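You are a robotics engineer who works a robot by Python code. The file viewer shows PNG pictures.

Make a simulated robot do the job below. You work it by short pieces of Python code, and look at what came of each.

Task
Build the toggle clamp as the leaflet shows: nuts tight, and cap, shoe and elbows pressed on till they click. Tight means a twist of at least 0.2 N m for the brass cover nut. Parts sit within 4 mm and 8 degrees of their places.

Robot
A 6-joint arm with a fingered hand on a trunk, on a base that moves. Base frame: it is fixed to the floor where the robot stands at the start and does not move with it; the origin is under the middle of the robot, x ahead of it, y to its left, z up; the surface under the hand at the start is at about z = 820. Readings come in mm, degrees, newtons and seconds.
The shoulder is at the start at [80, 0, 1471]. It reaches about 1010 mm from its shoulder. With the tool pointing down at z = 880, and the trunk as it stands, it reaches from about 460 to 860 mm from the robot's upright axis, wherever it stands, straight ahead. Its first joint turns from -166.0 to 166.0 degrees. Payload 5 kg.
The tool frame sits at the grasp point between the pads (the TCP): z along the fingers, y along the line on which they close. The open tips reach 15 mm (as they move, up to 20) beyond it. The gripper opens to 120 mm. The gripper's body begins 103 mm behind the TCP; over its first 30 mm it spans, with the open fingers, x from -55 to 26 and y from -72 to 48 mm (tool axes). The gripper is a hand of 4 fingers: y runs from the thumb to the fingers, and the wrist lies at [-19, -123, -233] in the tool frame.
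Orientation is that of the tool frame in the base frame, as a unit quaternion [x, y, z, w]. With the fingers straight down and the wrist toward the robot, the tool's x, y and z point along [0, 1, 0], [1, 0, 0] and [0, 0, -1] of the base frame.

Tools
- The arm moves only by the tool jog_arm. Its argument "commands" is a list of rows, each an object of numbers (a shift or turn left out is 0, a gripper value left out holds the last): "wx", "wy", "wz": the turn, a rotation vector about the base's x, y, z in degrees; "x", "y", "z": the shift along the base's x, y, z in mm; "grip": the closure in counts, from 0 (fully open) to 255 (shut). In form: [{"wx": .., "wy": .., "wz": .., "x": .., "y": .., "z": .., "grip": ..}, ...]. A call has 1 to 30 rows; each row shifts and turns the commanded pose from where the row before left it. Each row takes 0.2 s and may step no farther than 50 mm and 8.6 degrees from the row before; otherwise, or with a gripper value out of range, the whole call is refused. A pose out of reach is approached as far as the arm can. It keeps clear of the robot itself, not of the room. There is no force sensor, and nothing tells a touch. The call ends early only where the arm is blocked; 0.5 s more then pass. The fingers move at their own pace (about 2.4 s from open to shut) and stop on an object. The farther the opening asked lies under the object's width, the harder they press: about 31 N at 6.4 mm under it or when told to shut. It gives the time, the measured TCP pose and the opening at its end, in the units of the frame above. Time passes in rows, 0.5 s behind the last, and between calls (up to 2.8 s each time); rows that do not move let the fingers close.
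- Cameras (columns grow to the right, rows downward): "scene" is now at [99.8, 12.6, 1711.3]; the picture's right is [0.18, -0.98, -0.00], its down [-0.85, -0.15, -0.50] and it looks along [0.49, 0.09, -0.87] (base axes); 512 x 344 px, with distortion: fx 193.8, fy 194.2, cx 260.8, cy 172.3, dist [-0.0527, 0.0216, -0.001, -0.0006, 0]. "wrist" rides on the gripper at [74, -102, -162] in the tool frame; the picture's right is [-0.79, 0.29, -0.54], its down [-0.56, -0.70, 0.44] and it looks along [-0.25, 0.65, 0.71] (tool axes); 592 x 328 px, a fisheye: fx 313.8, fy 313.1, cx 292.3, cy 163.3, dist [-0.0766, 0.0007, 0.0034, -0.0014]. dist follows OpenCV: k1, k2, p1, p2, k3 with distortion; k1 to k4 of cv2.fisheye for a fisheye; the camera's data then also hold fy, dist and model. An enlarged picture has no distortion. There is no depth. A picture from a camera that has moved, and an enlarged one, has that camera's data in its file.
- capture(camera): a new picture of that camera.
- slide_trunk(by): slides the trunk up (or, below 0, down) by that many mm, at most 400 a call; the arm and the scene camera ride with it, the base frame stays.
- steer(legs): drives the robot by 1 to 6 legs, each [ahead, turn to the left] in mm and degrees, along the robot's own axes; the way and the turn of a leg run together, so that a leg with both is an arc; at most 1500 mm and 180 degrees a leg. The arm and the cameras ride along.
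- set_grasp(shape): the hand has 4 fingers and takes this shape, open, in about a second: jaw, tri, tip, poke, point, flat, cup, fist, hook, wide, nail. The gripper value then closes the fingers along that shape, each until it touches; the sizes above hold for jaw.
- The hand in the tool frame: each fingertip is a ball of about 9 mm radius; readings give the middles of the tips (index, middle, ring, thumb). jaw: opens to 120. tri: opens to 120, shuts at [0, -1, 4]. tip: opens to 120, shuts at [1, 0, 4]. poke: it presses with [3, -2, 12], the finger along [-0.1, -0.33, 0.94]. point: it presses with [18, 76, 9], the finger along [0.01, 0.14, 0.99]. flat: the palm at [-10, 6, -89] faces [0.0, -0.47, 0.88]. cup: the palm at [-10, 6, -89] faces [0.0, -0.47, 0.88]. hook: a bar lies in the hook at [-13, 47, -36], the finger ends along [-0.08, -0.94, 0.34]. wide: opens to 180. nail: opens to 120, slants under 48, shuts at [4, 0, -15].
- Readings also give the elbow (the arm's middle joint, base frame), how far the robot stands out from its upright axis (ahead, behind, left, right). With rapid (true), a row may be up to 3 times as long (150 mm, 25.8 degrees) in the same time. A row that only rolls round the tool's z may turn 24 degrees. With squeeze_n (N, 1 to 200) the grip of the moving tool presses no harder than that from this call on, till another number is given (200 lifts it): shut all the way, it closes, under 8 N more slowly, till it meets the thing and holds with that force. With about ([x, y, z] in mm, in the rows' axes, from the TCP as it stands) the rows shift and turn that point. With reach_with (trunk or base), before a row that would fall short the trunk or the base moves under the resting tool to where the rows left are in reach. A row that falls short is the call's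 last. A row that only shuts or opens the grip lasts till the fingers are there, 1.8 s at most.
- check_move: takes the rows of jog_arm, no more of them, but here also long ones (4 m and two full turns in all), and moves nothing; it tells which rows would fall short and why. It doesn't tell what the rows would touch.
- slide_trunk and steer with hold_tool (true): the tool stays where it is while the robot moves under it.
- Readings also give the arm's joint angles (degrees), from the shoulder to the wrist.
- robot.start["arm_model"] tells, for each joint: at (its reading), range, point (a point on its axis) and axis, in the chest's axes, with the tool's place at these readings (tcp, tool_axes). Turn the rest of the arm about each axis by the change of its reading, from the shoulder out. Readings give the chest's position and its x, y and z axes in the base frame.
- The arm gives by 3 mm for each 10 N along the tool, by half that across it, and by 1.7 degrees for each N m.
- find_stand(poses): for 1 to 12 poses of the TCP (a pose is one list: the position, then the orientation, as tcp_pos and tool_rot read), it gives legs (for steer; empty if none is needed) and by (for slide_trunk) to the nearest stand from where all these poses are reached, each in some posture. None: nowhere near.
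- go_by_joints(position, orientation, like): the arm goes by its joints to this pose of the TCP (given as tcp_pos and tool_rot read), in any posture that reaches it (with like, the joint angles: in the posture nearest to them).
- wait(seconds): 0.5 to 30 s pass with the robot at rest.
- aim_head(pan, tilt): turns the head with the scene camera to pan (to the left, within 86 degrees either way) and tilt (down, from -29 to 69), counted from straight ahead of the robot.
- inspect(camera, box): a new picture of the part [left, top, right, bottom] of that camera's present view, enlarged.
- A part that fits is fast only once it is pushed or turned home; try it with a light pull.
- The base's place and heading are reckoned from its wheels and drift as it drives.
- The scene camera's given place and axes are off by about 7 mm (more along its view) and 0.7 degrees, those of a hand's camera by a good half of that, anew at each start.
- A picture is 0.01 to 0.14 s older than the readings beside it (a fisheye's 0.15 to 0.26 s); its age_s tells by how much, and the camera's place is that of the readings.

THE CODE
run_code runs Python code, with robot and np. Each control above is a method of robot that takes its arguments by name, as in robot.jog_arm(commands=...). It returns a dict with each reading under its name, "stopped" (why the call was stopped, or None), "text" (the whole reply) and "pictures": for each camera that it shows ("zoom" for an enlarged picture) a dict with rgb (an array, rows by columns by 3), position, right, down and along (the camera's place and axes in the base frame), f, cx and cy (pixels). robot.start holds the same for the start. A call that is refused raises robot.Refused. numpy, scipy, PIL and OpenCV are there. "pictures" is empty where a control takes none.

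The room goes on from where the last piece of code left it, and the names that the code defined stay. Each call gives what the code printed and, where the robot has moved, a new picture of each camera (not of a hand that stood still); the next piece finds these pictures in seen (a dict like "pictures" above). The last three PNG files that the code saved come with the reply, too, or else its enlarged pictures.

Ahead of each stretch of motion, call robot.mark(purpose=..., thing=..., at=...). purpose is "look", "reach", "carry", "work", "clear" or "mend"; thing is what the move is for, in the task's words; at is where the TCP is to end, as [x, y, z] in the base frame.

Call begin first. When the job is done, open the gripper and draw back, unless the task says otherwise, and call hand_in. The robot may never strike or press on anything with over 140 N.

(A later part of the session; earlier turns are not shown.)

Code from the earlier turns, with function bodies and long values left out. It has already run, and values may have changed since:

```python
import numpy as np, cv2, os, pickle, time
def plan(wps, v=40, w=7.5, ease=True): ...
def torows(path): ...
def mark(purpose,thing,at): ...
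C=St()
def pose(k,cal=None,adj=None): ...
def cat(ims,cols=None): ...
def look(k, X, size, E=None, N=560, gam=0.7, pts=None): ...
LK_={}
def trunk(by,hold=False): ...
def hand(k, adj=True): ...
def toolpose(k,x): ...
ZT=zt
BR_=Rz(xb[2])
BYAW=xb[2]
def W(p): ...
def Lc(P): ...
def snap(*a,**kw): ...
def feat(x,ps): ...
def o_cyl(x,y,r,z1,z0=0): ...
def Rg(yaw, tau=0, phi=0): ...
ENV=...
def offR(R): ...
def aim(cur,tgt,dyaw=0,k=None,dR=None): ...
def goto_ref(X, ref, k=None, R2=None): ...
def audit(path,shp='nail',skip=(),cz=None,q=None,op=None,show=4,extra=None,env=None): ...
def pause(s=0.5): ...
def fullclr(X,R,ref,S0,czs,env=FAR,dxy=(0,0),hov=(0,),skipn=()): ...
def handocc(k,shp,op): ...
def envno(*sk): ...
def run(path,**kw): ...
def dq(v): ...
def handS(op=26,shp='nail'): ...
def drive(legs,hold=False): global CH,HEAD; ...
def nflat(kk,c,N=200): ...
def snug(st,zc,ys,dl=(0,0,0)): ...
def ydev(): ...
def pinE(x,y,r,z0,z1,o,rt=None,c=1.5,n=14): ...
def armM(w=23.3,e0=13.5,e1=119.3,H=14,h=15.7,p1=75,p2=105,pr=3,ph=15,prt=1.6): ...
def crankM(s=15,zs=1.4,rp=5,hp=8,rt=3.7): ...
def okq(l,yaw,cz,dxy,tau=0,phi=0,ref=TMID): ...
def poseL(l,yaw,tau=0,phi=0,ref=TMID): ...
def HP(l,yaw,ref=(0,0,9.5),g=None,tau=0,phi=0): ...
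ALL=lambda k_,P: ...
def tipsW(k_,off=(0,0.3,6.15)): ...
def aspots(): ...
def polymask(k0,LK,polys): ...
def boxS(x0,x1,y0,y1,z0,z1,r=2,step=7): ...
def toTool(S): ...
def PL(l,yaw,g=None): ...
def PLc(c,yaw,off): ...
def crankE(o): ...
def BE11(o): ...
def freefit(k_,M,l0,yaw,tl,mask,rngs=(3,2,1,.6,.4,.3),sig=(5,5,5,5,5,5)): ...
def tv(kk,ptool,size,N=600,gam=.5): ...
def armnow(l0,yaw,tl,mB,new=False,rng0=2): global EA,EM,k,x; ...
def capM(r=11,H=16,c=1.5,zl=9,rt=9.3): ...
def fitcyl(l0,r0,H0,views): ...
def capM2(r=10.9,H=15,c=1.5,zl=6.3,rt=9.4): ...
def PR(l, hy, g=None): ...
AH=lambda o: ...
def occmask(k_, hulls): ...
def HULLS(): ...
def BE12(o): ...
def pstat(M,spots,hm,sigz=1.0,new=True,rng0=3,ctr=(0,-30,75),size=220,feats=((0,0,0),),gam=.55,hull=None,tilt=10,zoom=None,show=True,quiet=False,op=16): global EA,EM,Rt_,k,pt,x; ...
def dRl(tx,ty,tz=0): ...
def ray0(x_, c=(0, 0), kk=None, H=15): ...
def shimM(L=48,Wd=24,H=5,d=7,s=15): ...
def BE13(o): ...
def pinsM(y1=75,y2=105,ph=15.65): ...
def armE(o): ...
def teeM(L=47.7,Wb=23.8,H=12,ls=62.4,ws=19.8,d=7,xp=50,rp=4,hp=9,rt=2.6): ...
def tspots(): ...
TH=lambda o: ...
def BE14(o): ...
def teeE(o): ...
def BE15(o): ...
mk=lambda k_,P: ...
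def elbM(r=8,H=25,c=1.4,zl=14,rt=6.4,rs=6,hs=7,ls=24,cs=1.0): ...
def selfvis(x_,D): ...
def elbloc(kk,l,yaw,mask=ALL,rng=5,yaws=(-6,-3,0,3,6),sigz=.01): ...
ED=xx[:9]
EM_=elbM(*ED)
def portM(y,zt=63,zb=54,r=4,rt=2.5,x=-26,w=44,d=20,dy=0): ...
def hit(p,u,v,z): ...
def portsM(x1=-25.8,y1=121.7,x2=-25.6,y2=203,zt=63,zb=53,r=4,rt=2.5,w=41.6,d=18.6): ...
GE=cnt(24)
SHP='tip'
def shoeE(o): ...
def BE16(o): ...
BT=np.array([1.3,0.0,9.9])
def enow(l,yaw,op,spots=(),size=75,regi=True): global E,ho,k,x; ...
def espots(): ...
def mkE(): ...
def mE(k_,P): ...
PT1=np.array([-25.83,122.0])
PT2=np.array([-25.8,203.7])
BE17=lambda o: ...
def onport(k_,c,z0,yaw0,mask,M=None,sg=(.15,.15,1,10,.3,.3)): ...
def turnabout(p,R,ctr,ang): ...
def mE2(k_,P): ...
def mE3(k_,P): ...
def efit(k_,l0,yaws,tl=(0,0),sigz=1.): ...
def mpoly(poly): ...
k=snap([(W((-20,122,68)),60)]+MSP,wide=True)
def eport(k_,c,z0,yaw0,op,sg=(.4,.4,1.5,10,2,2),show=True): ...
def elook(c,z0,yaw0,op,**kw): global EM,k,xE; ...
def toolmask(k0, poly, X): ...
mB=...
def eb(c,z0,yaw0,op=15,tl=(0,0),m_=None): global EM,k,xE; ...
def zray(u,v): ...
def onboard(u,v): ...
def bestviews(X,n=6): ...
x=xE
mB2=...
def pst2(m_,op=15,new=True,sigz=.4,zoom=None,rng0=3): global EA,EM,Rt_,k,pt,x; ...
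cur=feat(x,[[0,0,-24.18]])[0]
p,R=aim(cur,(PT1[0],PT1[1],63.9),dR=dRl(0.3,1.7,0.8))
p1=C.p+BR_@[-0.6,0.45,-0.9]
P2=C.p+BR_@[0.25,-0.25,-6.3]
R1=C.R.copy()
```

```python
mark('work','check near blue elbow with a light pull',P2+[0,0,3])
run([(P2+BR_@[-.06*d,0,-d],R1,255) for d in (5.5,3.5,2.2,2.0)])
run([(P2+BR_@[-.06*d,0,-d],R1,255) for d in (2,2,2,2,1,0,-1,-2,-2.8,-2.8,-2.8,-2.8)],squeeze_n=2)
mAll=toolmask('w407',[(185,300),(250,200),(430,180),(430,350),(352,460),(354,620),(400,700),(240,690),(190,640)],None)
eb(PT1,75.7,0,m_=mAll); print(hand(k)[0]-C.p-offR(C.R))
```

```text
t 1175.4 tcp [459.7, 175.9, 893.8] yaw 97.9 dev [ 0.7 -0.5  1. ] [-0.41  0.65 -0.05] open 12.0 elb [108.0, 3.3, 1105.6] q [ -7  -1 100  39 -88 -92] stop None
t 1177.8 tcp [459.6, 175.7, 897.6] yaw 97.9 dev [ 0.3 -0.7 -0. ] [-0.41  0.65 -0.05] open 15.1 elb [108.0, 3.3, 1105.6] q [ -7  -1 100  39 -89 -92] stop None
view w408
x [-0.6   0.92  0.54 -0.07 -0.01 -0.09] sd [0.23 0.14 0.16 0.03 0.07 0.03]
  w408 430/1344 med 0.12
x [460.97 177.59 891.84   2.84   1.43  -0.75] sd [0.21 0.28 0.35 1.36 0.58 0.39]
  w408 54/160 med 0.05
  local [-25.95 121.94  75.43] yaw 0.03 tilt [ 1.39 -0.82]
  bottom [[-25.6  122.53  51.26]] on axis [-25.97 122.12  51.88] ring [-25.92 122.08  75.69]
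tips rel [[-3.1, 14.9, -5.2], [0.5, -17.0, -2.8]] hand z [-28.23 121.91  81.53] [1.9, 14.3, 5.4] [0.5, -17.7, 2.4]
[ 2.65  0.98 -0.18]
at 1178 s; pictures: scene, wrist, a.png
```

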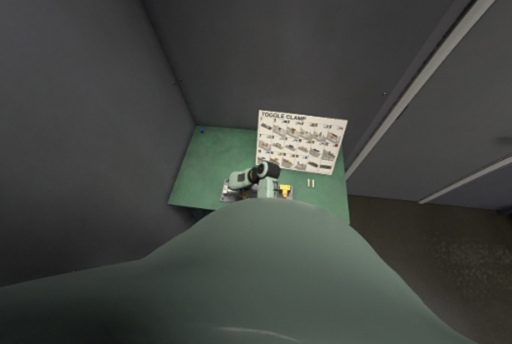

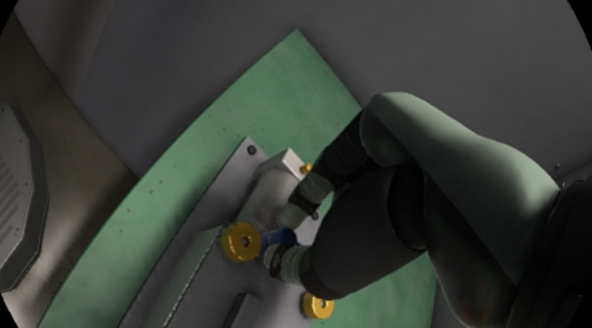

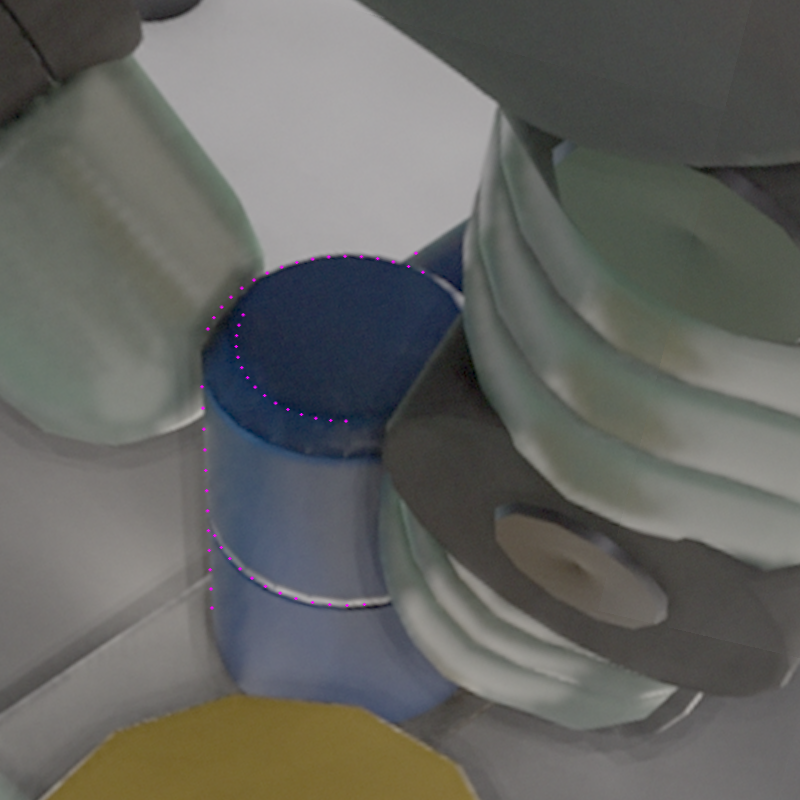

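```python
r=pause(1.0); print(C.r['opening'],C.r['fingertips'])
k=snap([(W((-21,122,68)),60)],wide=False)
cat([tv('w407',(0,0,10),45,N=600),tv('w408',(0,0,10),45,N=600),tv(k,(0,0,10),45,N=600)]).save('a.png')
```

```text
t 1178.8 tcp [459.6, 175.7, 897.5] yaw 97.9 dev [ 0.3 -0.7 -0.1] [-0.41  0.65 -0.05] open 15.1 elb [108.0, 3.3, 1105.6] q [ -7  -1 100  39 -89 -92] stop None
15.1 [[1.9, 14.3, 5.4], [-10.9, -4.2, -61.1], [-33.5, -7.1, -69.6], [0.5, -17.7, 2.4]]
view w409
at 1179 s; pictures: scene, wrist, a.png
```

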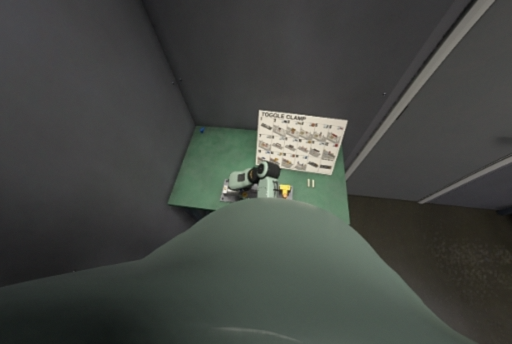

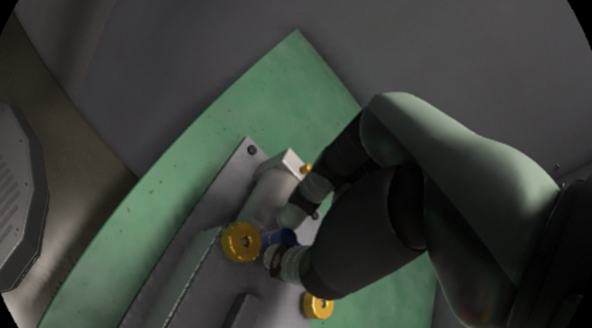

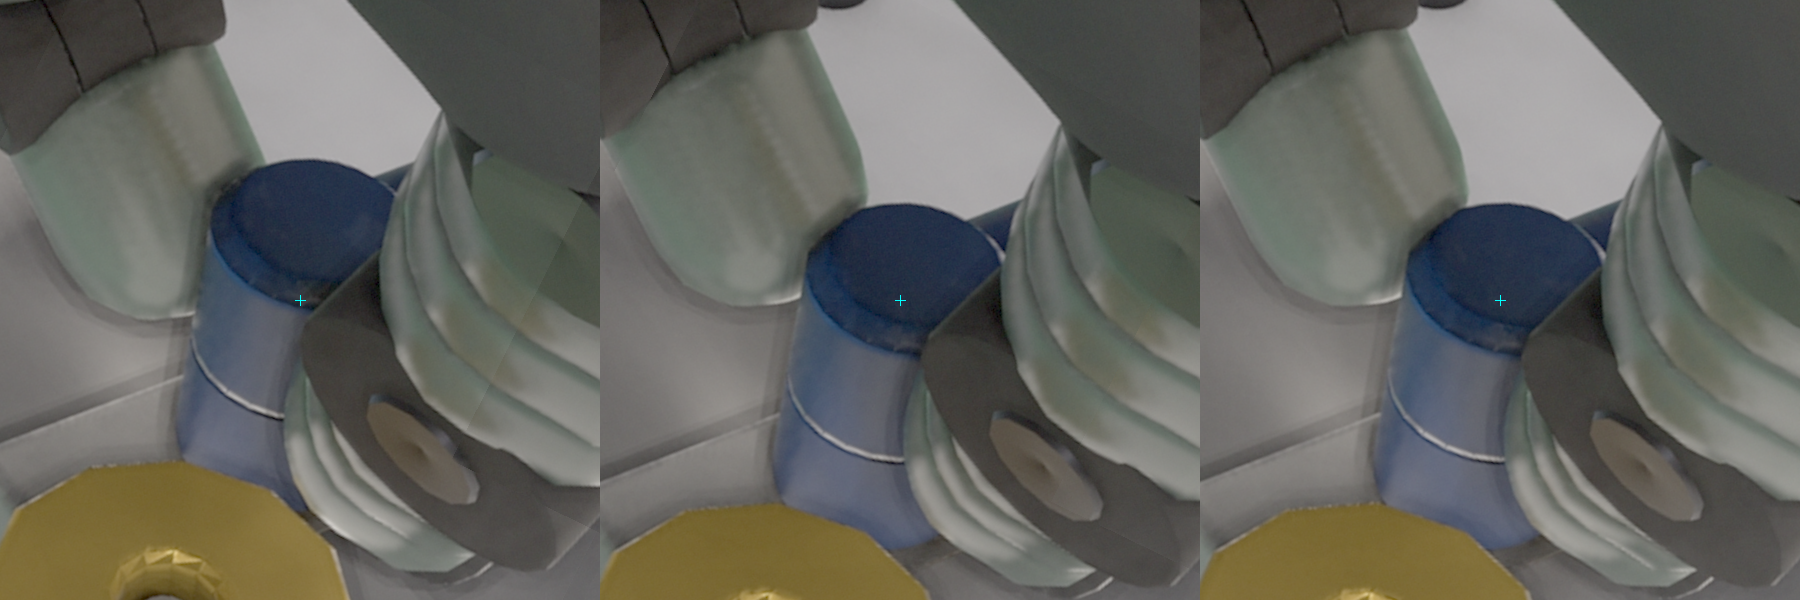

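```python
def o_elb(c,yaw,zt):
    a=np.array([np.cos(np.radians(yaw)),np.sin(np.radians(yaw)),0.]); b=o_cyl(c[0],c[1],8,zt); p0=np.array([c[0],c[1],zt-7])
    def f(P):
        s=np.clip((P-p0)@a,0,22); return np.minimum(b(P),np.linalg.norm(P-p0-s[:,None]*a,axis=1)-6)
    return f
ENV['elb1']=o_elb(PT1,0,75.8)
lF=np.array([363,445,24.1]); gF=lF-[0,0,5.7]
S24=handS(24,'tip')
for dx in (60,70,80,90):
  for tau in (-20,-14):
    for hy in (65.8,):
        row=[]
        for cz in (1240,1260,1280,1300,1320):
            a=okq(gF,hy,cz,(dx,0),tau,1.5,BT)[0] and okq(gF+[0,0,40],hy,cz,(dx,0),tau,1.5,BT)[0]
            b=okq((*PT2,70),90,cz,(dx,0),tau,1.5,BT)[0] and okq((*PT2,110),90,cz,(dx,0),tau,1.5,BT)[0]
            row.append('%d%s%s'%(cz,'P' if a else '-','Q' if b else '-'))
        c=fullclr(W(gF),Rg(hy+BYAW,tau,1.5),BT,S24,(1260,1280),env=envno('elbowF'),dxy=(dx,0),hov=(0,40))
        print(dx,tau,hy,row,c)
```

```text
60 -20 65.8 ['1240P-', '1260--', '1280--', '1300-Q', '1320-Q'] (-99, None, [(4.6, 'index', 'lwall'), (7.8, 'thumb', 'table'), (16.4, 'ring', 'wall')], None)
60 -14 65.8 ['1240--', '1260--', '1280--', '1300--', '1320-Q'] (-99, None, [(7.8, 'thumb', 'table'), (8.8, 'index', 'lwall'), (11.0, 'ring', 'wall')], None)
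70 -20 65.8 ['1240P-', '1260P-', '1280--', '1300-Q', '1320-Q'] (4.6, 1260, [(4.6, 'index', 'lwall'), (7.8, 'thumb', 'table'), (16.4, 'ring', 'wall')], array([-36.,  65.,  22.,   9., -45., -43.]))
70 -14 65.8 ['1240--', '1260--', '1280--', '1300--', '1320-Q'] (-99, None, [(7.8, 'thumb', 'table'), (8.8, 'index', 'lwall'), (11.0, 'ring', 'wall')], None)
80 -20 65.8 ['1240P-', '1260P-', '1280P-', '1300-Q', '1320-Q'] (4.6, 1260, [(4.6, 'index', 'lwall'), (7.8, 'thumb', 'table'), (16.4, 'ring', 'wall')], array([-36.,  60.,  32.,   8., -50., -42.]))
80 -14 65.8 ['1240P-', '1260--', '1280--', '1300--', '1320-Q'] (-99, None, [(7.8, 'thumb', 'table'), (8.8, 'index', 'lwall'), (11.0, 'ring', 'wall')], None)
90 -20 65.8 ['1240P-', '1260P-', '1280P-', '1300P-', '1320PQ'] (4.6, 1260, [(4.6, 'index', 'lwall'), (7.8, 'thumb', 'table'), (16.4, 'ring', 'wall')], array([-37.,  58.,  38.,   7., -53., -40.]))
90 -14 65.8 ['1240P-', '1260P-', '1280P-', '1300--', '1320-Q'] (7.8, 1260, [(7.8, 'thumb', 'table'), (8.8, 'index', 'lwall'), (11.0, 'ring', 'wall')], array([-35.,  63.,  28.,  13., -52., -43.]))
at 1179 s; pictures: none, as the robot has not moved
```

```python
out=[]
EW={n:ENV[n] for n in ('wall','lwall','table')}
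for hy in (58,62,65.8,70):
  for tau in (-24,-20,-17,-14):
    for phi in (1.5,3,5,7):
        c=fullclr(W(gF),Rg(hy+BYAW,tau,phi),BT,S24,(),env=EW)[2]; d={b:a for a,_,b in c}
        rows=[]
        for dx in (85,95):
            for cz in (1280,1300,1320):
                a=okq(gF,hy,cz,(dx,0),tau,phi,BT)[0] and okq(gF+[0,0,40],hy,cz,(dx,0),tau,phi,BT)[0]
                b=okq((*PT2,70),hy+24.2,cz,(dx,0),tau,phi,BT)[0] and okq((*PT2,110),hy+24.2,cz,(dx,0),tau,phi,BT)[0]
                rows.append(('P' if a else '-')+('Q' if b else '-'))
        out.append((min(d['wall'],d['lwall']),hy,tau,phi,d,rows))
for o in sorted(out,key=lambda a:-a[0])[:24]: print(o)
```

```text
(13.8, 70, -14, 7, {'table': 5.7, 'lwall': 13.8, 'wall': 14.2}, ['P-', 'PQ', '-Q', 'P-', 'PQ', 'PQ'])
(13.2, 65.8, -14, 7, {'table': 5.7, 'wall': 13.2, 'lwall': 13.7}, ['PQ', 'PQ', '-Q', 'P-', 'PQ', 'PQ'])
(12.9, 70, -17, 7, {'table': 5.7, 'lwall': 12.9, 'wall': 17.0}, ['PQ', 'PQ', 'PQ', 'P-', 'PQ', 'PQ'])
(12.7, 62, -17, 7, {'table': 5.7, 'lwall': 12.7, 'wall': 15.2}, ['P-', 'P-', 'PQ', 'P-', 'P-', 'PQ'])
(12.7, 65.8, -17, 7, {'table': 5.7, 'lwall': 12.7, 'wall': 16.0}, ['P-', 'PQ', 'PQ', 'P-', 'P-', 'PQ'])
(12.5, 62, -14, 7, {'table': 5.7, 'wall': 12.5, 'lwall': 13.9}, ['P-', 'PQ', 'PQ', 'P-', 'P-', 'PQ'])
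(12.2, 65.8, -14, 5, {'table': 6.5, 'lwall': 12.2, 'wall': 12.4}, ['P-', 'PQ', '-Q', 'P-', 'PQ', 'PQ'])
(12.2, 70, -14, 5, {'table': 6.5, 'lwall': 12.2, 'wall': 13.5}, ['P-', '-Q', '-Q', 'P-', 'PQ', '-Q'])
(12.0, 70, -20, 7, {'table': 5.8, 'lwall': 12.0, 'wall': 19.8}, ['P-', 'PQ', 'PQ', 'P-', 'P-', 'PQ'])
(11.9, 58, -14, 7, {'table': 5.7, 'wall': 11.9, 'lwall': 14.2}, ['P-', 'PQ', 'PQ', 'P-', 'P-', 'PQ'])
(11.7, 65.8, -20, 7, {'table': 5.8, 'lwall': 11.7, 'wall': 18.7}, ['P-', 'P-', 'PQ', 'P-', 'P-', 'PQ'])
(11.6, 58, -17, 7, {'table': 5.7, 'lwall': 11.6, 'wall': 14.5}, ['P-', 'P-', 'PQ', 'P-', 'P-', 'P-'])
(11.5, 62, -14, 5, {'table': 6.5, 'wall': 11.5, 'lwall': 12.4}, ['P-', 'PQ', '-Q', 'P-', 'PQ', 'PQ'])
(11.4, 70, -17, 5, {'table': 6.5, 'lwall': 11.4, 'wall': 16.3}, ['P-', 'PQ', '-Q', 'P-', 'PQ', 'PQ'])
(11.2, 65.8, -17, 5, {'table': 6.5, 'lwall': 11.2, 'wall': 15.1}, ['P-', 'PQ', '-Q', 'P-', 'P-', 'PQ'])
(10.9, 70, -24, 7, {'table': 5.8, 'lwall': 10.9, 'wall': 23.7}, ['P-', 'P-', 'PQ', 'P-', 'P-', 'P-'])
(10.8, 58, -14, 5, {'table': 6.5, 'wall': 10.8, 'lwall': 11.5}, ['P-', 'PQ', '-Q', 'P-', 'P-', 'PQ'])
(10.8, 62, -20, 7, {'table': 5.8, 'lwall': 10.8, 'wall': 17.9}, ['P-', 'P-', 'PQ', 'P-', 'P-', 'P-'])
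(10.8, 65.8, -14, 3, {'table': 7.2, 'lwall': 10.8, 'wall': 11.6}, ['P-', '-Q', '-Q', 'P-', 'PQ', '-Q'])
(10.7, 70, -14, 3, {'table': 7.2, 'lwall': 10.7, 'wall': 12.8}, ['--', '--', '-Q', 'P-', 'P-', '-Q'])
(10.5, 70, -20, 5, {'table': 6.5, 'lwall': 10.5, 'wall': 19.1}, ['P-', 'PQ', 'PQ', 'P-', 'P-', 'PQ'])
(10.3, 62, -17, 5, {'table': 6.5, 'lwall': 10.3, 'wall': 14.2}, ['P-', 'P-', 'PQ', 'P-', 'P-', 'PQ'])
(9.9, 65.8, -24, 7, {'table': 5.8, 'lwall': 9.9, 'wall': 22.5}, ['P-', 'P-', 'P-', 'P-', 'P-', 'P-'])
(9.9, 70, -17, 3, {'table': 7.3, 'lwall': 9.9, 'wall': 15.6}, ['P-', '-Q', '-Q', 'P-', 'PQ', 'PQ'])
at 1179 s; pictures: none, as the robot has not moved
```

```python
HY,TAU,PHI=67,-17,6
for dx in (82,85,88,91,94):
    print(dx,[(cz,('P' if okq(gF,HY,cz,(dx,0),TAU,PHI,BT)[0] and okq(gF+[0,0,40],HY,cz,(dx,0),TAU,PHI,BT)[0] else '-')+('Q' if okq((*PT2,66),HY+24.2,cz,(dx,0),TAU,PHI,BT)[0] and okq((*PT2,110),HY+24.2,cz,(dx,0),TAU,PHI,BT)[0] else '-')) for cz in (1280,1290,1300,1310,1320,1330,1340)])
print(okq(gF,HY,1312,(88,0),TAU,PHI,BT)[1].round(),okq(gF+[0,0,40],HY,1312,(88,0),TAU,PHI,BT)[1].round(),okq((*PT2,66),HY+24.2,1312,(88,0),TAU,PHI,BT)[1].round(),okq((*PT2,110),HY+24.2,1312,(88,0),TAU,PHI,BT)[1].round())
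# a staging point that the arm reaches at both trunk heights
for l in [(60,250,125),(100,300,125),(150,350,125),(180,390,125),(200,400,140)]:
    print(l,[(cz,okq(l,75,cz,(0,0),TAU,PHI,BT)[0],okq(l,75,cz,(0,0),TAU,PHI,BT)[1].round()) for cz in (1514,1312)])
```

```text
82 [(1280, 'PQ'), (1290, 'PQ'), (1300, 'PQ'), (1310, 'PQ'), (1320, '-Q'), (1330, '-Q'), (1340, '-Q')]
85 [(1280, 'P-'), (1290, 'PQ'), (1300, 'PQ'), (1310, 'PQ'), (1320, 'PQ'), (1330, '-Q'), (1340, '-Q')]
88 [(1280, 'P-'), (1290, 'PQ'), (1300, 'PQ'), (1310, 'PQ'), (1320, 'PQ'), (1330, '-Q'), (1340, '-Q')]
91 [(1280, 'P-'), (1290, 'P-'), (1300, 'PQ'), (1310, 'PQ'), (1320, 'PQ'), (1330, 'PQ'), (1340, '-Q')]
94 [(1280, 'P-'), (1290, 'P-'), (1300, 'PQ'), (1310, 'PQ'), (1320, 'PQ'), (1330, 'PQ'), (1340, 'PQ')]
[-35.  58.  27.  18. -41. -49.] [-35.  56.  38.  15. -50. -45.] [-23.  -5. 138.  35. -99. -59.] [ -23.    0.  142.   36. -106.  -54.]
(60, 250, 125) [(1514, np.True_, array([-25.,   7.,  98.,  26., -67., -60.])), (1312, np.True_, array([-25.,  19., 119.,  24., -97., -46.]))]
(100, 300, 125) [(1514, np.True_, array([-29.,  15.,  87.,  24., -63., -58.])), (1312, np.True_, array([-29.,  25., 108.,  21., -92., -46.]))]
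(150, 350, 125) [(1514, np.True_, array([-31.,  25.,  72.,  24., -57., -58.])), (1312, np.True_, array([-31.,  33.,  94.,  20., -85., -46.]))]
(180, 390, 125) [(1514, np.True_, array([-33.,  33.,  58.,  24., -51., -58.])), (1312, np.True_, array([-33.,  39.,  83.,  19., -79., -46.]))]
(200, 400, 140) [(1514, np.True_, array([-33.,  37.,  53.,  24., -51., -59.])), (1312, np.True_, array([-33.,  43.,  77.,  19., -78., -47.]))]
at 1179 s; pictures: none, as the robot has not moved
```

```python
P0=C.p.copy(); R0=C.R.copy()
pU=P0+[0,0,24]
mark('clear','near blue elbow',pU)
pa=[(P0,R0,GE),(P0+[0,0,1],R0,GE)]+[(P0+[0,0,d],R0,GE) for d in (5,12,19,24,24,24,24)]
audit(pa,'tip',op=24,skip=('port1',))
run(pa,squeeze_n=10)
elook(PT1,75.8,0,24)
```

```text
margins [157.1  65.   42.8 124.8  23.6  79.6] err 0.02 max step [0.  0.1 1.1 0.  0.9 0.7]
rows 9 [(1.6, 'thumb', 'nutNL', 0), (4.3, 'thumb', 'elb1', 0), (4.5, 'thumb', 'frame', 0), (11.2, 'thumb', 'sNL', 0)]
t 1181.6 tcp [459.2, 175.3, 921.8] yaw 97.9 dev [-0.1 -1.1  0.2] [-0.41  0.65 -0.05] open 23.7 elb [115.3, 4.3, 1105.8] q [ -7   0 104  39 -92 -89] stop None
view w410
x [-0.77  0.35  0.83 -0.02  0.05  0.06] sd [0.25 0.15 0.16 0.03 0.07 0.03]
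  w410 483/1344 med 0.13
x [460.96 177.43 891.96   2.81   1.1   -0.61] sd [ 0.19  0.26  0.37 10.    0.27  0.25]
  w410 86/160 med 0.04
  local [-25.97 121.78  75.55] yaw -0.00 tilt [ 1.07 -0.66]
  bottom [[-25.69 122.23  51.37]] on axis [-25.87 122.03  51.72]
tips rel [[-2.8, 20.0, 19.7], [1.8, -20.2, 20.1]] mid [-0.51 -0.1  19.91] axis in tool [ 5.16 -0.45 35.43] [1.2, 20.1, 4.9] [-0.1, -20.3, 3.7]
at 1182 s; pictures: scene, wrist, a.png
```

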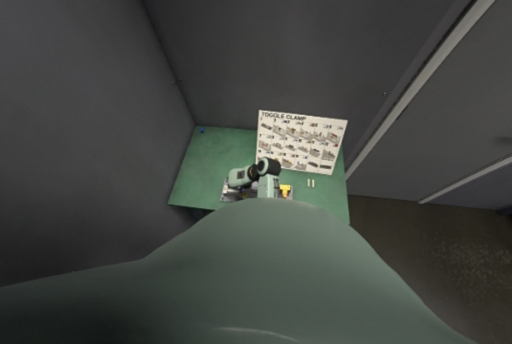

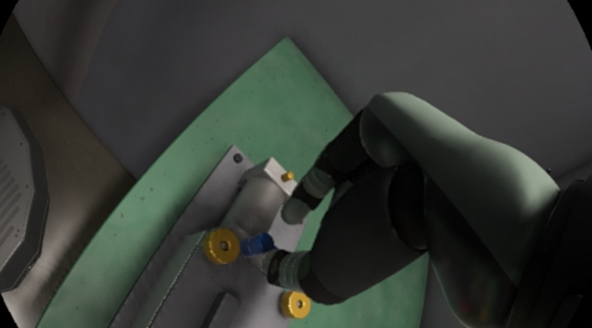

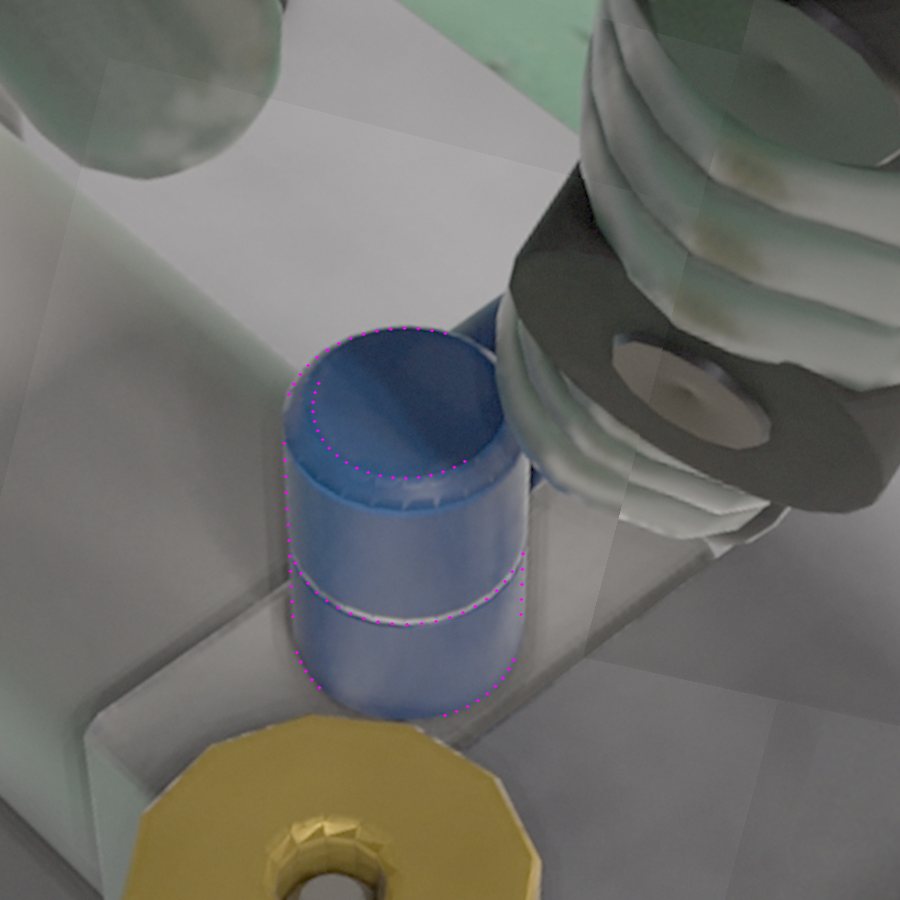

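```python
XE1=np.r_[W((*PT1,75.7)),BYAW,0,0]
pS,RS,_=HP((190,400,115),70,ref=BT,tau=TAU,phi=PHI)
pM,RM,_=HP((5,170,125),88,ref=BT,tau=-15,phi=3)
pG,RG_,_=HP(gF,HY,ref=BT,tau=TAU,phi=PHI)
pa=plan([(pM,RM,GE),(pS,RS,GE)],v=38)
q=audit(pa,'tip',op=24)
audit([pa[-1]],'tip',op=24,cz=1308,q=q)
print(robot.check_move(commands=torows(pa))['text'][:300] if True else '')
print(C.r['trunk travel left (down, up)'])
```

```text
margins [129.5  65.8  41.5 125.5  25.6  85.2] err 0.01 max step [3.7 4.8 8.4 2.1 5.1 6.2]
rows 12 [(17.0, 'thumb', 'elb1', 0), (28.0, 'thumb', 'nutNL', 0), (30.2, 'thumb', 'port1', 0), (36.1, 'thumb', 'frame', 0)]
margins [129.5  84.3  66.8 149.8  38.8 130.8] err 0.00 max step 
rows 1 [(57.1, 'index', 'lwall', 0), (102.7, 'thumb', 'table', 0), (104.8, 'elbow', 'nutNL', 0), (113.0, 'elbow', 'sNL', 0)]
every row is in reach
fingertips at the last pose, as now bent (base frame): [[672.0, 485.0, 938.0], [658.0, 458.0, 997.0], [674.0, 447.0, 1012.0], [660.0, 445.0, 936.0]]
[-794.0, 46.0]
at 1182 s; pictures: scene, wrist
```

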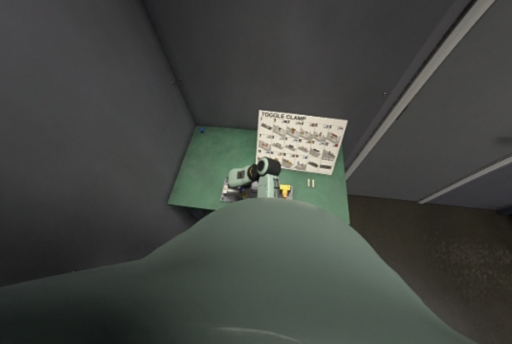

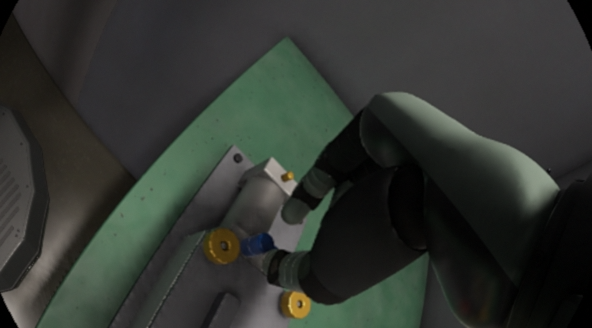

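```python
mark('reach','far blue elbow',pG)
run(pa)
r=trunk(1308-C.r['chest position'][2],hold=True)
print(C.r['tcp_pos'],C.p)
```

```text
t 1184.4 tcp [665.6, 464.9, 940.0] yaw 72.8 dev [ 0.7 -0.2 -0.8] [0.13 1.   0.08] open 23.7 elb [299.6, 147.9, 1204.9] q [-34  36  53  20 -46 -52] stop None
t 1188.0 tcp [665.6, 464.9, 940.5] yaw 72.7 dev [ 0.7 -0.2 -0.3] [ 0.34  0.73 -0.02] open 23.7 elb [318.2, 162.5, 1017.3] q [-34  40  80  15 -76 -41] stop None
chest [-3.3, -0.3, 1308.0] -206.70000000000005
[665.6, 464.9, 940.5] [664.9  465.06 940.85]
at 1188 s; pictures: scene, wrist
```

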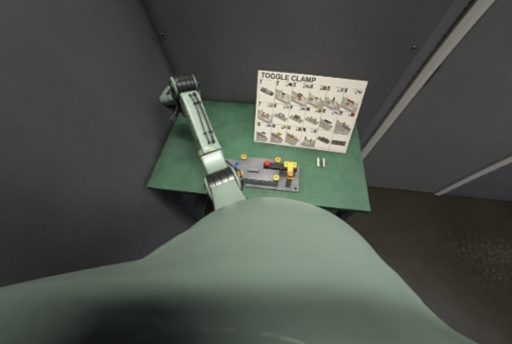

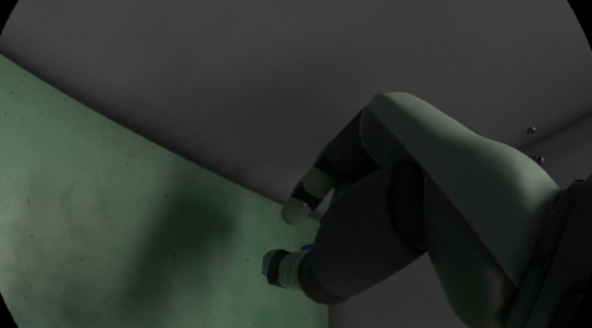

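```python
r=drive([[88,0]]); print(r['stopped'])
print(Lc(C.p))
k=snap([(W(lF),70)],wide=True)
cat([look(k,W(lF),160,None,N=700,gam=.45)]).save('a.png')
```

```text
t 1189.2 tcp [750.6, 465.1, 942.2] yaw 72.9 dev [-2.6 -1.2  1.4] [0.17 0.63 0.08] open 23.7 elb [404.8, 163.2, 1022.8] q [-34  40  80  15 -76 -41] stop None
[-4.3 -1.8 -0.2] [84.8 -1.7 -0.1] [81.7, -0.7, 1308.6] -0.051566187638906434 dev before [ 0.7  -0.16 -0.35]
None
[280.08 395.99 124.44]
view w411
at 1189 s; pictures: scene, wrist, a.png
```

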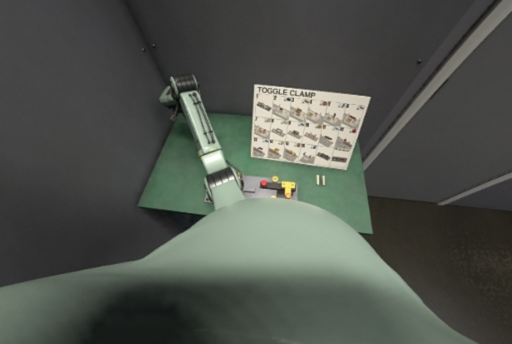

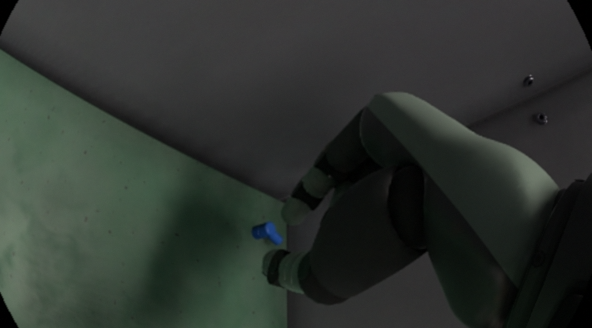

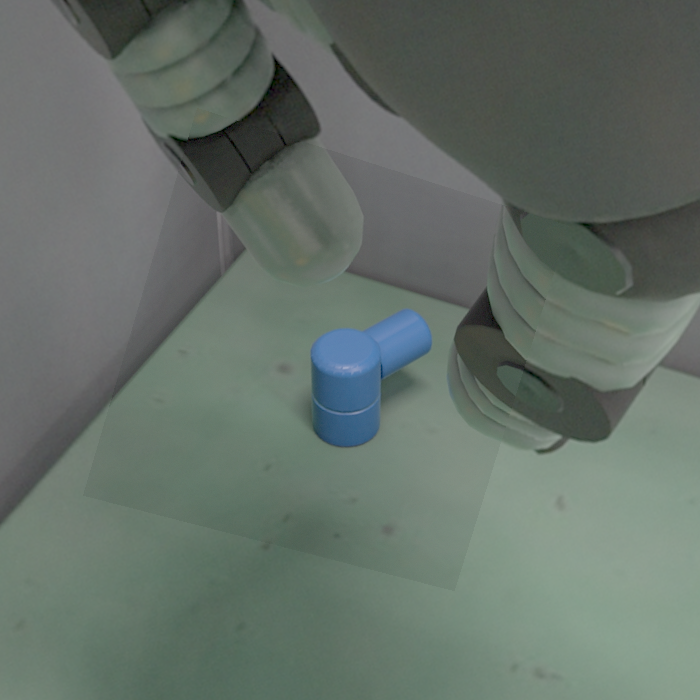

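```python
O_,r_,d_=LK_[k]; o=pose(k)[0]
def onz0(u,v,z=0):
    P=O_+r_*u+d_*v; s=(ZT+z-o[2])/(P[2]-o[2]); return Lc(o+(P-o)*s).round(1)
print([onz0(*a) for a in [(247,248),(0,527),(120,390),(350,273),(700,378)]])
xF,E=elbloc(k,lF,-24.2,mask=ALL,rng=5)
cat([look(k,xF[:3]-[0,0,10],70,E,N=700,gam=.45)]).save('a.png')
print(ENV['lwall'](np.array([[363,445,50.],[300,445,50]])),ENV['wall'](np.array([[363,445,50.],[363,300,50]])))
```

```text
[array([414.4, 501.2,   0. ]), array([299.7, 500.8,   0. ]), array([349.9, 501.2,   0. ]), array([416.6, 470.9,   0. ]), array([416.4, 374.4,   0. ])]
w411 local [363.03 446.1   24.1 ] yaw -22.9 tool [-29.03  65.1  122.25]
[63. 63.] [56. 56.]
at 1189 s; pictures: a.png
```

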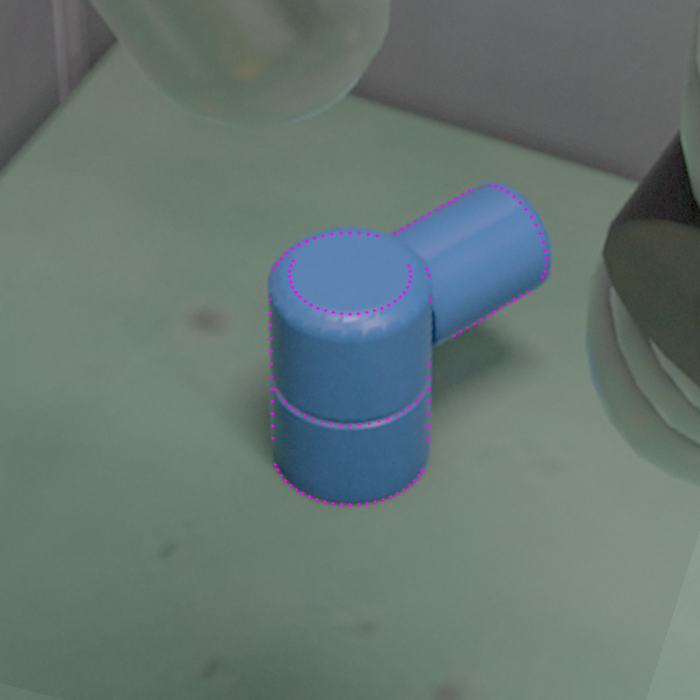

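```python
lF=Lc(xF[:3]); yF=xF[3]-BYAW; HY=yF+89
R2=Rg(HY+BYAW,TAU,PHI)
pG,RG_=goto_ref(W(lF-[0,0,5.9]),BT-[0.7,0,0],R2=R2)
ENV['elbowF']=o_elb(lF[:2],yF,24.2)
pa=plan([(pG+[-8,-4,45],RG_,None),(pG+[0,0,21],RG_,None)],v=22)
audit(pa+[(pG,RG_,GE)],'tip',op=24,show=5)
run(pa+[pa[-1]]*3)
def fnow(op=24):
    global k,xF,E
    k=snap([(W(lF)+[4,-2,-10],60)],wide=False); ho=handocc(k,SHP,op)
    xF,E=elbloc(k,lF,yF,mask=ho,rng=3,yaws=(0,)); tp=tipsW(k); t,Rh=hand(k)
    print('tips rel',[(Lc(t_)-Lc(xF[:3])).round(1).tolist() for t_ in (tp[0],tp[3])],'mid',(Lc((tp[0]+tp[3])/2)-Lc(xF[:3])).round(2),'axis in tool',Rh.T@(xF[:3]-[0,0,5.9]-t),C.r['fingertips'][0],C.r['fingertips'][3])
    cat([look(k,xF[:3]+[4,-2,-8],70,E,N=750,gam=.45)]).save('a.png')
fnow()
```

```text
margins [128.7  66.7  26.1 148.   41.1 125.6] err 0.01 max step [0.2 3.1 8.5 1.4 5.4 1.9]
rows 9 [(3.9, 'thumb', 'elbowF', 8), (4.7, 'thumb', 'table', 8), (9.8, 'index', 'lwall', 7), (18.2, 'ring', 'wall', 7), (75.5, 'elbow', 'nutNL', 0)]
t 1191.5 tcp [831.3, 521.1, 863.1] yaw 69.0 dev [-1.4  0.6 -0.7] [0.24 0.73 0.2 ] open 23.7 elb [456.2, 206.8, 1110.8] q [-35  56  35  15 -48 -44] stop None
view w412
w412 local [362.92 445.42  24.1 ] yaw -22.9 tool [ 3.93 -3.7  22.32]
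tips rel [[8.7, 21.1, 14.0], [-6.7, -16.2, 11.4]] mid [ 0.98  2.42 12.68] axis in tool [ 5.58 -4.3  27.95] [1.2, 20.1, 4.9] [-0.1, -20.3, 3.7]
at 1192 s; pictures: scene, wrist, a.png
```

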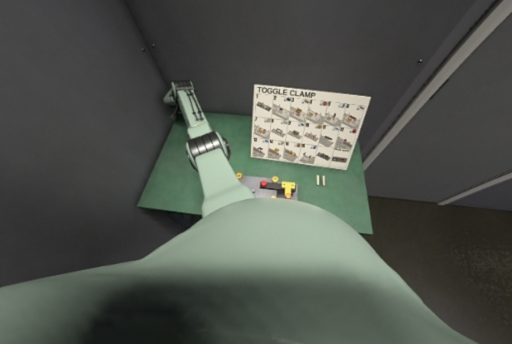

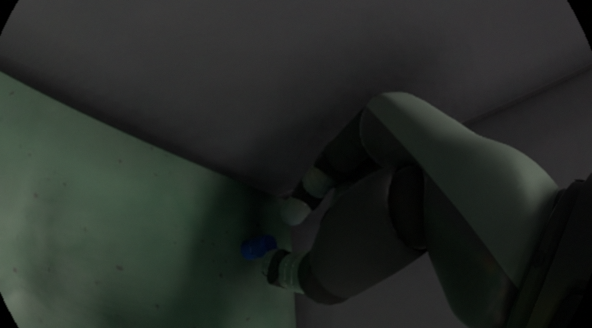

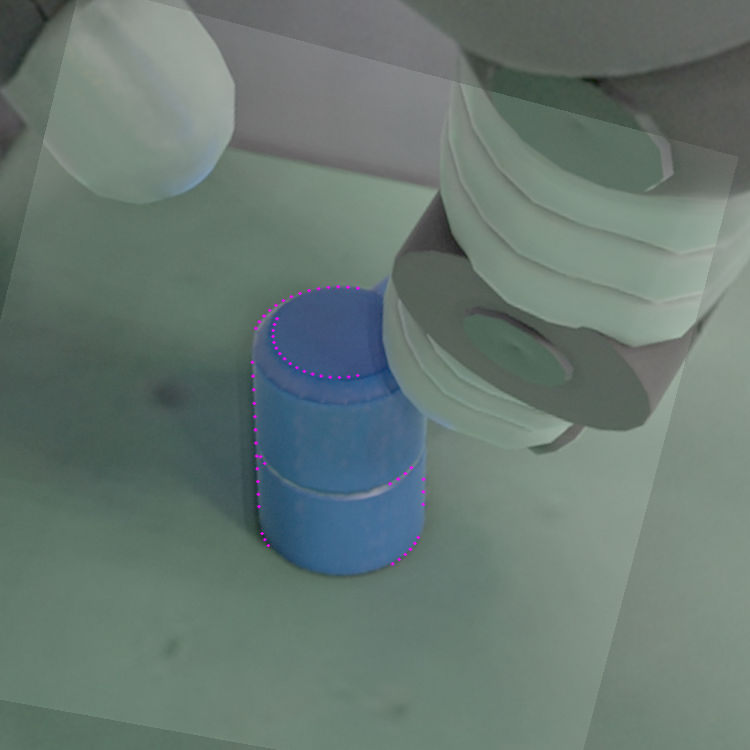

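```python
p=C.p+BR_@[-1.0,-2.4,-18.3]; R0=C.R.copy()
pa=[(p+[0,0,d],R0,GE) for d in (16,12,7.5,3.5,1,0,0,0,0)]
audit(pa,'tip',op=24,show=4)
run(pa); fnow()
```

```text
margins [128.8  68.7  30.9 148.8  67.4 126.7] err 0.02 max step [0.  0.2 1.1 0.2 0.9 0.3]
rows 9 [(1.6, 'index', 'elbowF', 4), (7.4, 'thumb', 'table', 5), (12.2, 'index', 'lwall', 0), (19.3, 'ring', 'wall', 0)]
t 1193.4 tcp [831.2, 517.7, 845.9] yaw 69.0 dev [-0.6 -0.4  0.4] [0.24 0.73 0.2 ] open 23.7 elb [455.0, 203.5, 1113.8] q [-35  56  32  16 -45 -46] stop None
view w413
w413 local [363.27 445.69  24.1 ] yaw -27.3 tool [-0.59  1.7   6.13]
tips rel [[7.4, 17.7, -3.3], [-8.0, -19.6, -5.9]] mid [-0.32 -1.   -4.59] axis in tool [ 1.05  1.1  11.77] [1.2, 20.1, 4.9] [-0.1, -20.3, 3.7]
at 1193 s; pictures: scene, wrist, a.png
```

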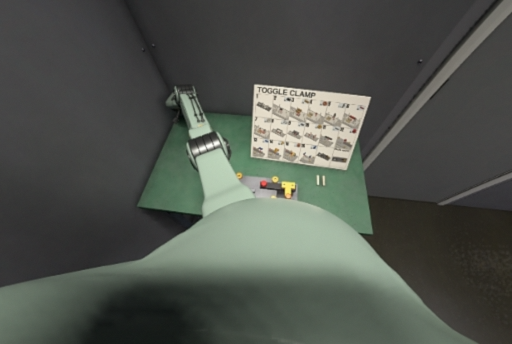

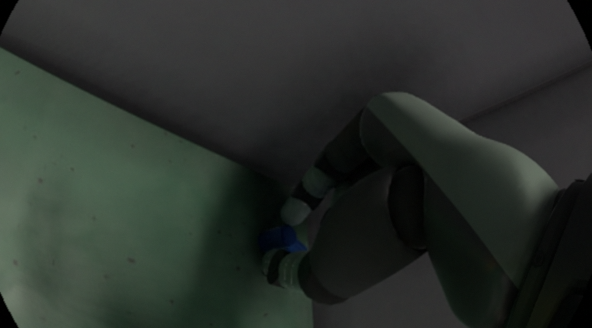

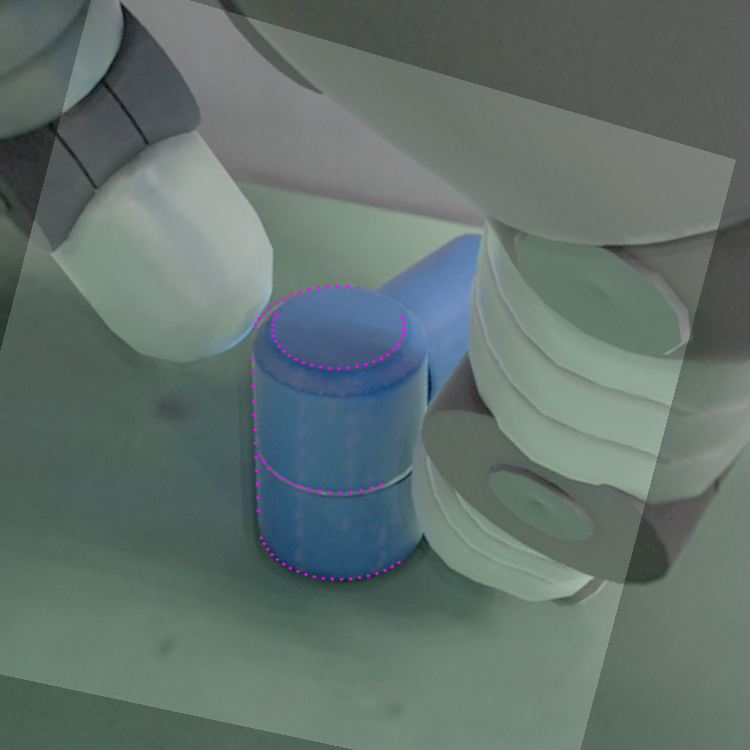

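```python
sv=selfvis(np.r_[xF[:3],BYAW+yF,0,0],ED); mF=toolmask(k,[(240,330),(300,275),(380,280),(460,225),(480,230),(468,345),(420,420),(408,500),(415,545),(400,590),(250,590)],None)
x_,E_=freefit(k,EM_,Lc(xF[:3]),yF,(0,0),lambda k_,P: mF(k_,P)&sv(k_,P),rngs=(.8,.5,.3,.25),sig=(2,2,.01,5,.01,.01))
xF=x_; t,Rh=hand(k); a=Rh.T@(xF[:3]-[0,0,6.0]-t); d=Rh@(a-[0.6,-0.4,10.1]); print(a,d)
p=C.p+d; R0=C.R.copy()
run([(p,R0,GE)]*3)
fnow()
```

```text
x [833.83 520.03 840.51 -19.3    0.    -0.  ] sd [0.05 0.04 0.01 1.3  0.01 0.01]
  w413 94/160 med 0.05
  local [363.27 445.67  24.1 ] yaw -22.11 tilt [ 0. -0.]
[ 1.07  1.08 11.86] [ 0.63  1.53 -1.66]
t 1194.2 tcp [832.2, 518.5, 843.9] yaw 69.0 dev [-0.2 -1.1  0.1] [0.15 0.86 0.19] open 23.7 elb [460.5, 206.1, 1113.3] q [-35  56  30  16 -44 -46] stop None
view w414
w414 local [363.66 444.95  24.1 ] yaw -26.1 tool [-1.63  0.84  3.85]
tips rel [[7.5, 18.8, -5.7], [-7.9, -18.5, -8.3]] mid [-0.21  0.16 -6.97] axis in tool [0.   0.24 9.49] [1.2, 20.1, 4.9] [-0.1, -20.3, 3.7]
at 1194 s; pictures: scene, wrist, a.png
```

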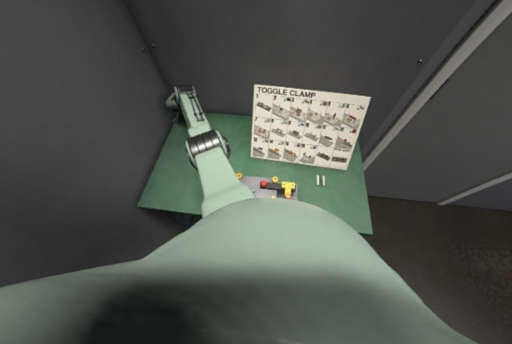

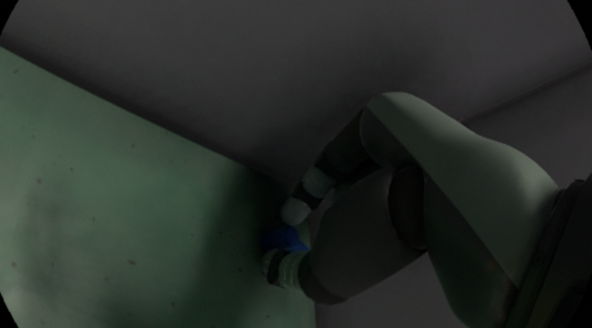

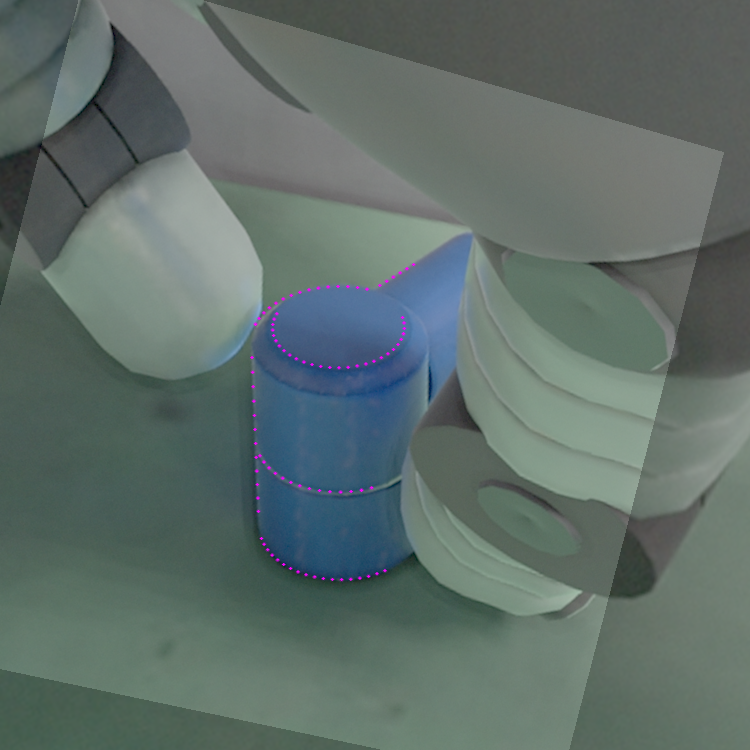

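```python
P0=C.p.copy(); R0=C.R.copy()
pt,Rt_=toolpose(k,np.r_[xF[:3],BYAW-23.3,0,0]); print(pt)
run([(P0,R0,255)]*2,squeeze_n=10); print(C.r['fingertips'])
pH2=HP((*PT2,70+14),90,ref=BT,tau=TAU,phi=PHI)[0]
mark('carry','far blue elbow onto cylinder port 2',pH2-[0,0,14])
run([(P0+BR_@[-.15*d,-.1*d,d],R0,255) for d in (2,6,12,18,22,24,24,24,24)])
print(C.r['fingertips'])
k=snap(espots(),wide=False)
t,Rh=hand(k); im=look(k,t+Rh@pt-[0,0,10],50,None,N=800,gam=.45); cat([im]).save('a.png')
```

```text
[-1.63  0.84  3.85]
t 1195.9 tcp [832.2, 518.6, 843.9] yaw 69.0 dev [-0.2 -1.   0.1] [0.15 0.86 0.19] open 11.9 elb [460.5, 206.1, 1113.3] q [-35  56  30  16 -44 -46] stop None
[[1.8, 13.9, 5.0], [-11.0, -2.8, -66.2], [-32.5, -7.1, -75.2], [0.4, -15.5, 3.4]]
t 1197.8 tcp [827.1, 517.9, 867.2] yaw 69.0 dev [-1.8  0.9 -0.6] [0.15 0.86 0.19] open 11.5 elb [455.7, 200.4, 1102.8] q [-35  54  39  14 -50 -44] stop None
[[1.8, 13.9, 5.0], [-11.5, -2.8, -69.6], [-32.3, -5.6, -77.8], [0.4, -15.5, 3.4]]
view w415
at 1198 s; pictures: scene, wrist, a.png
```

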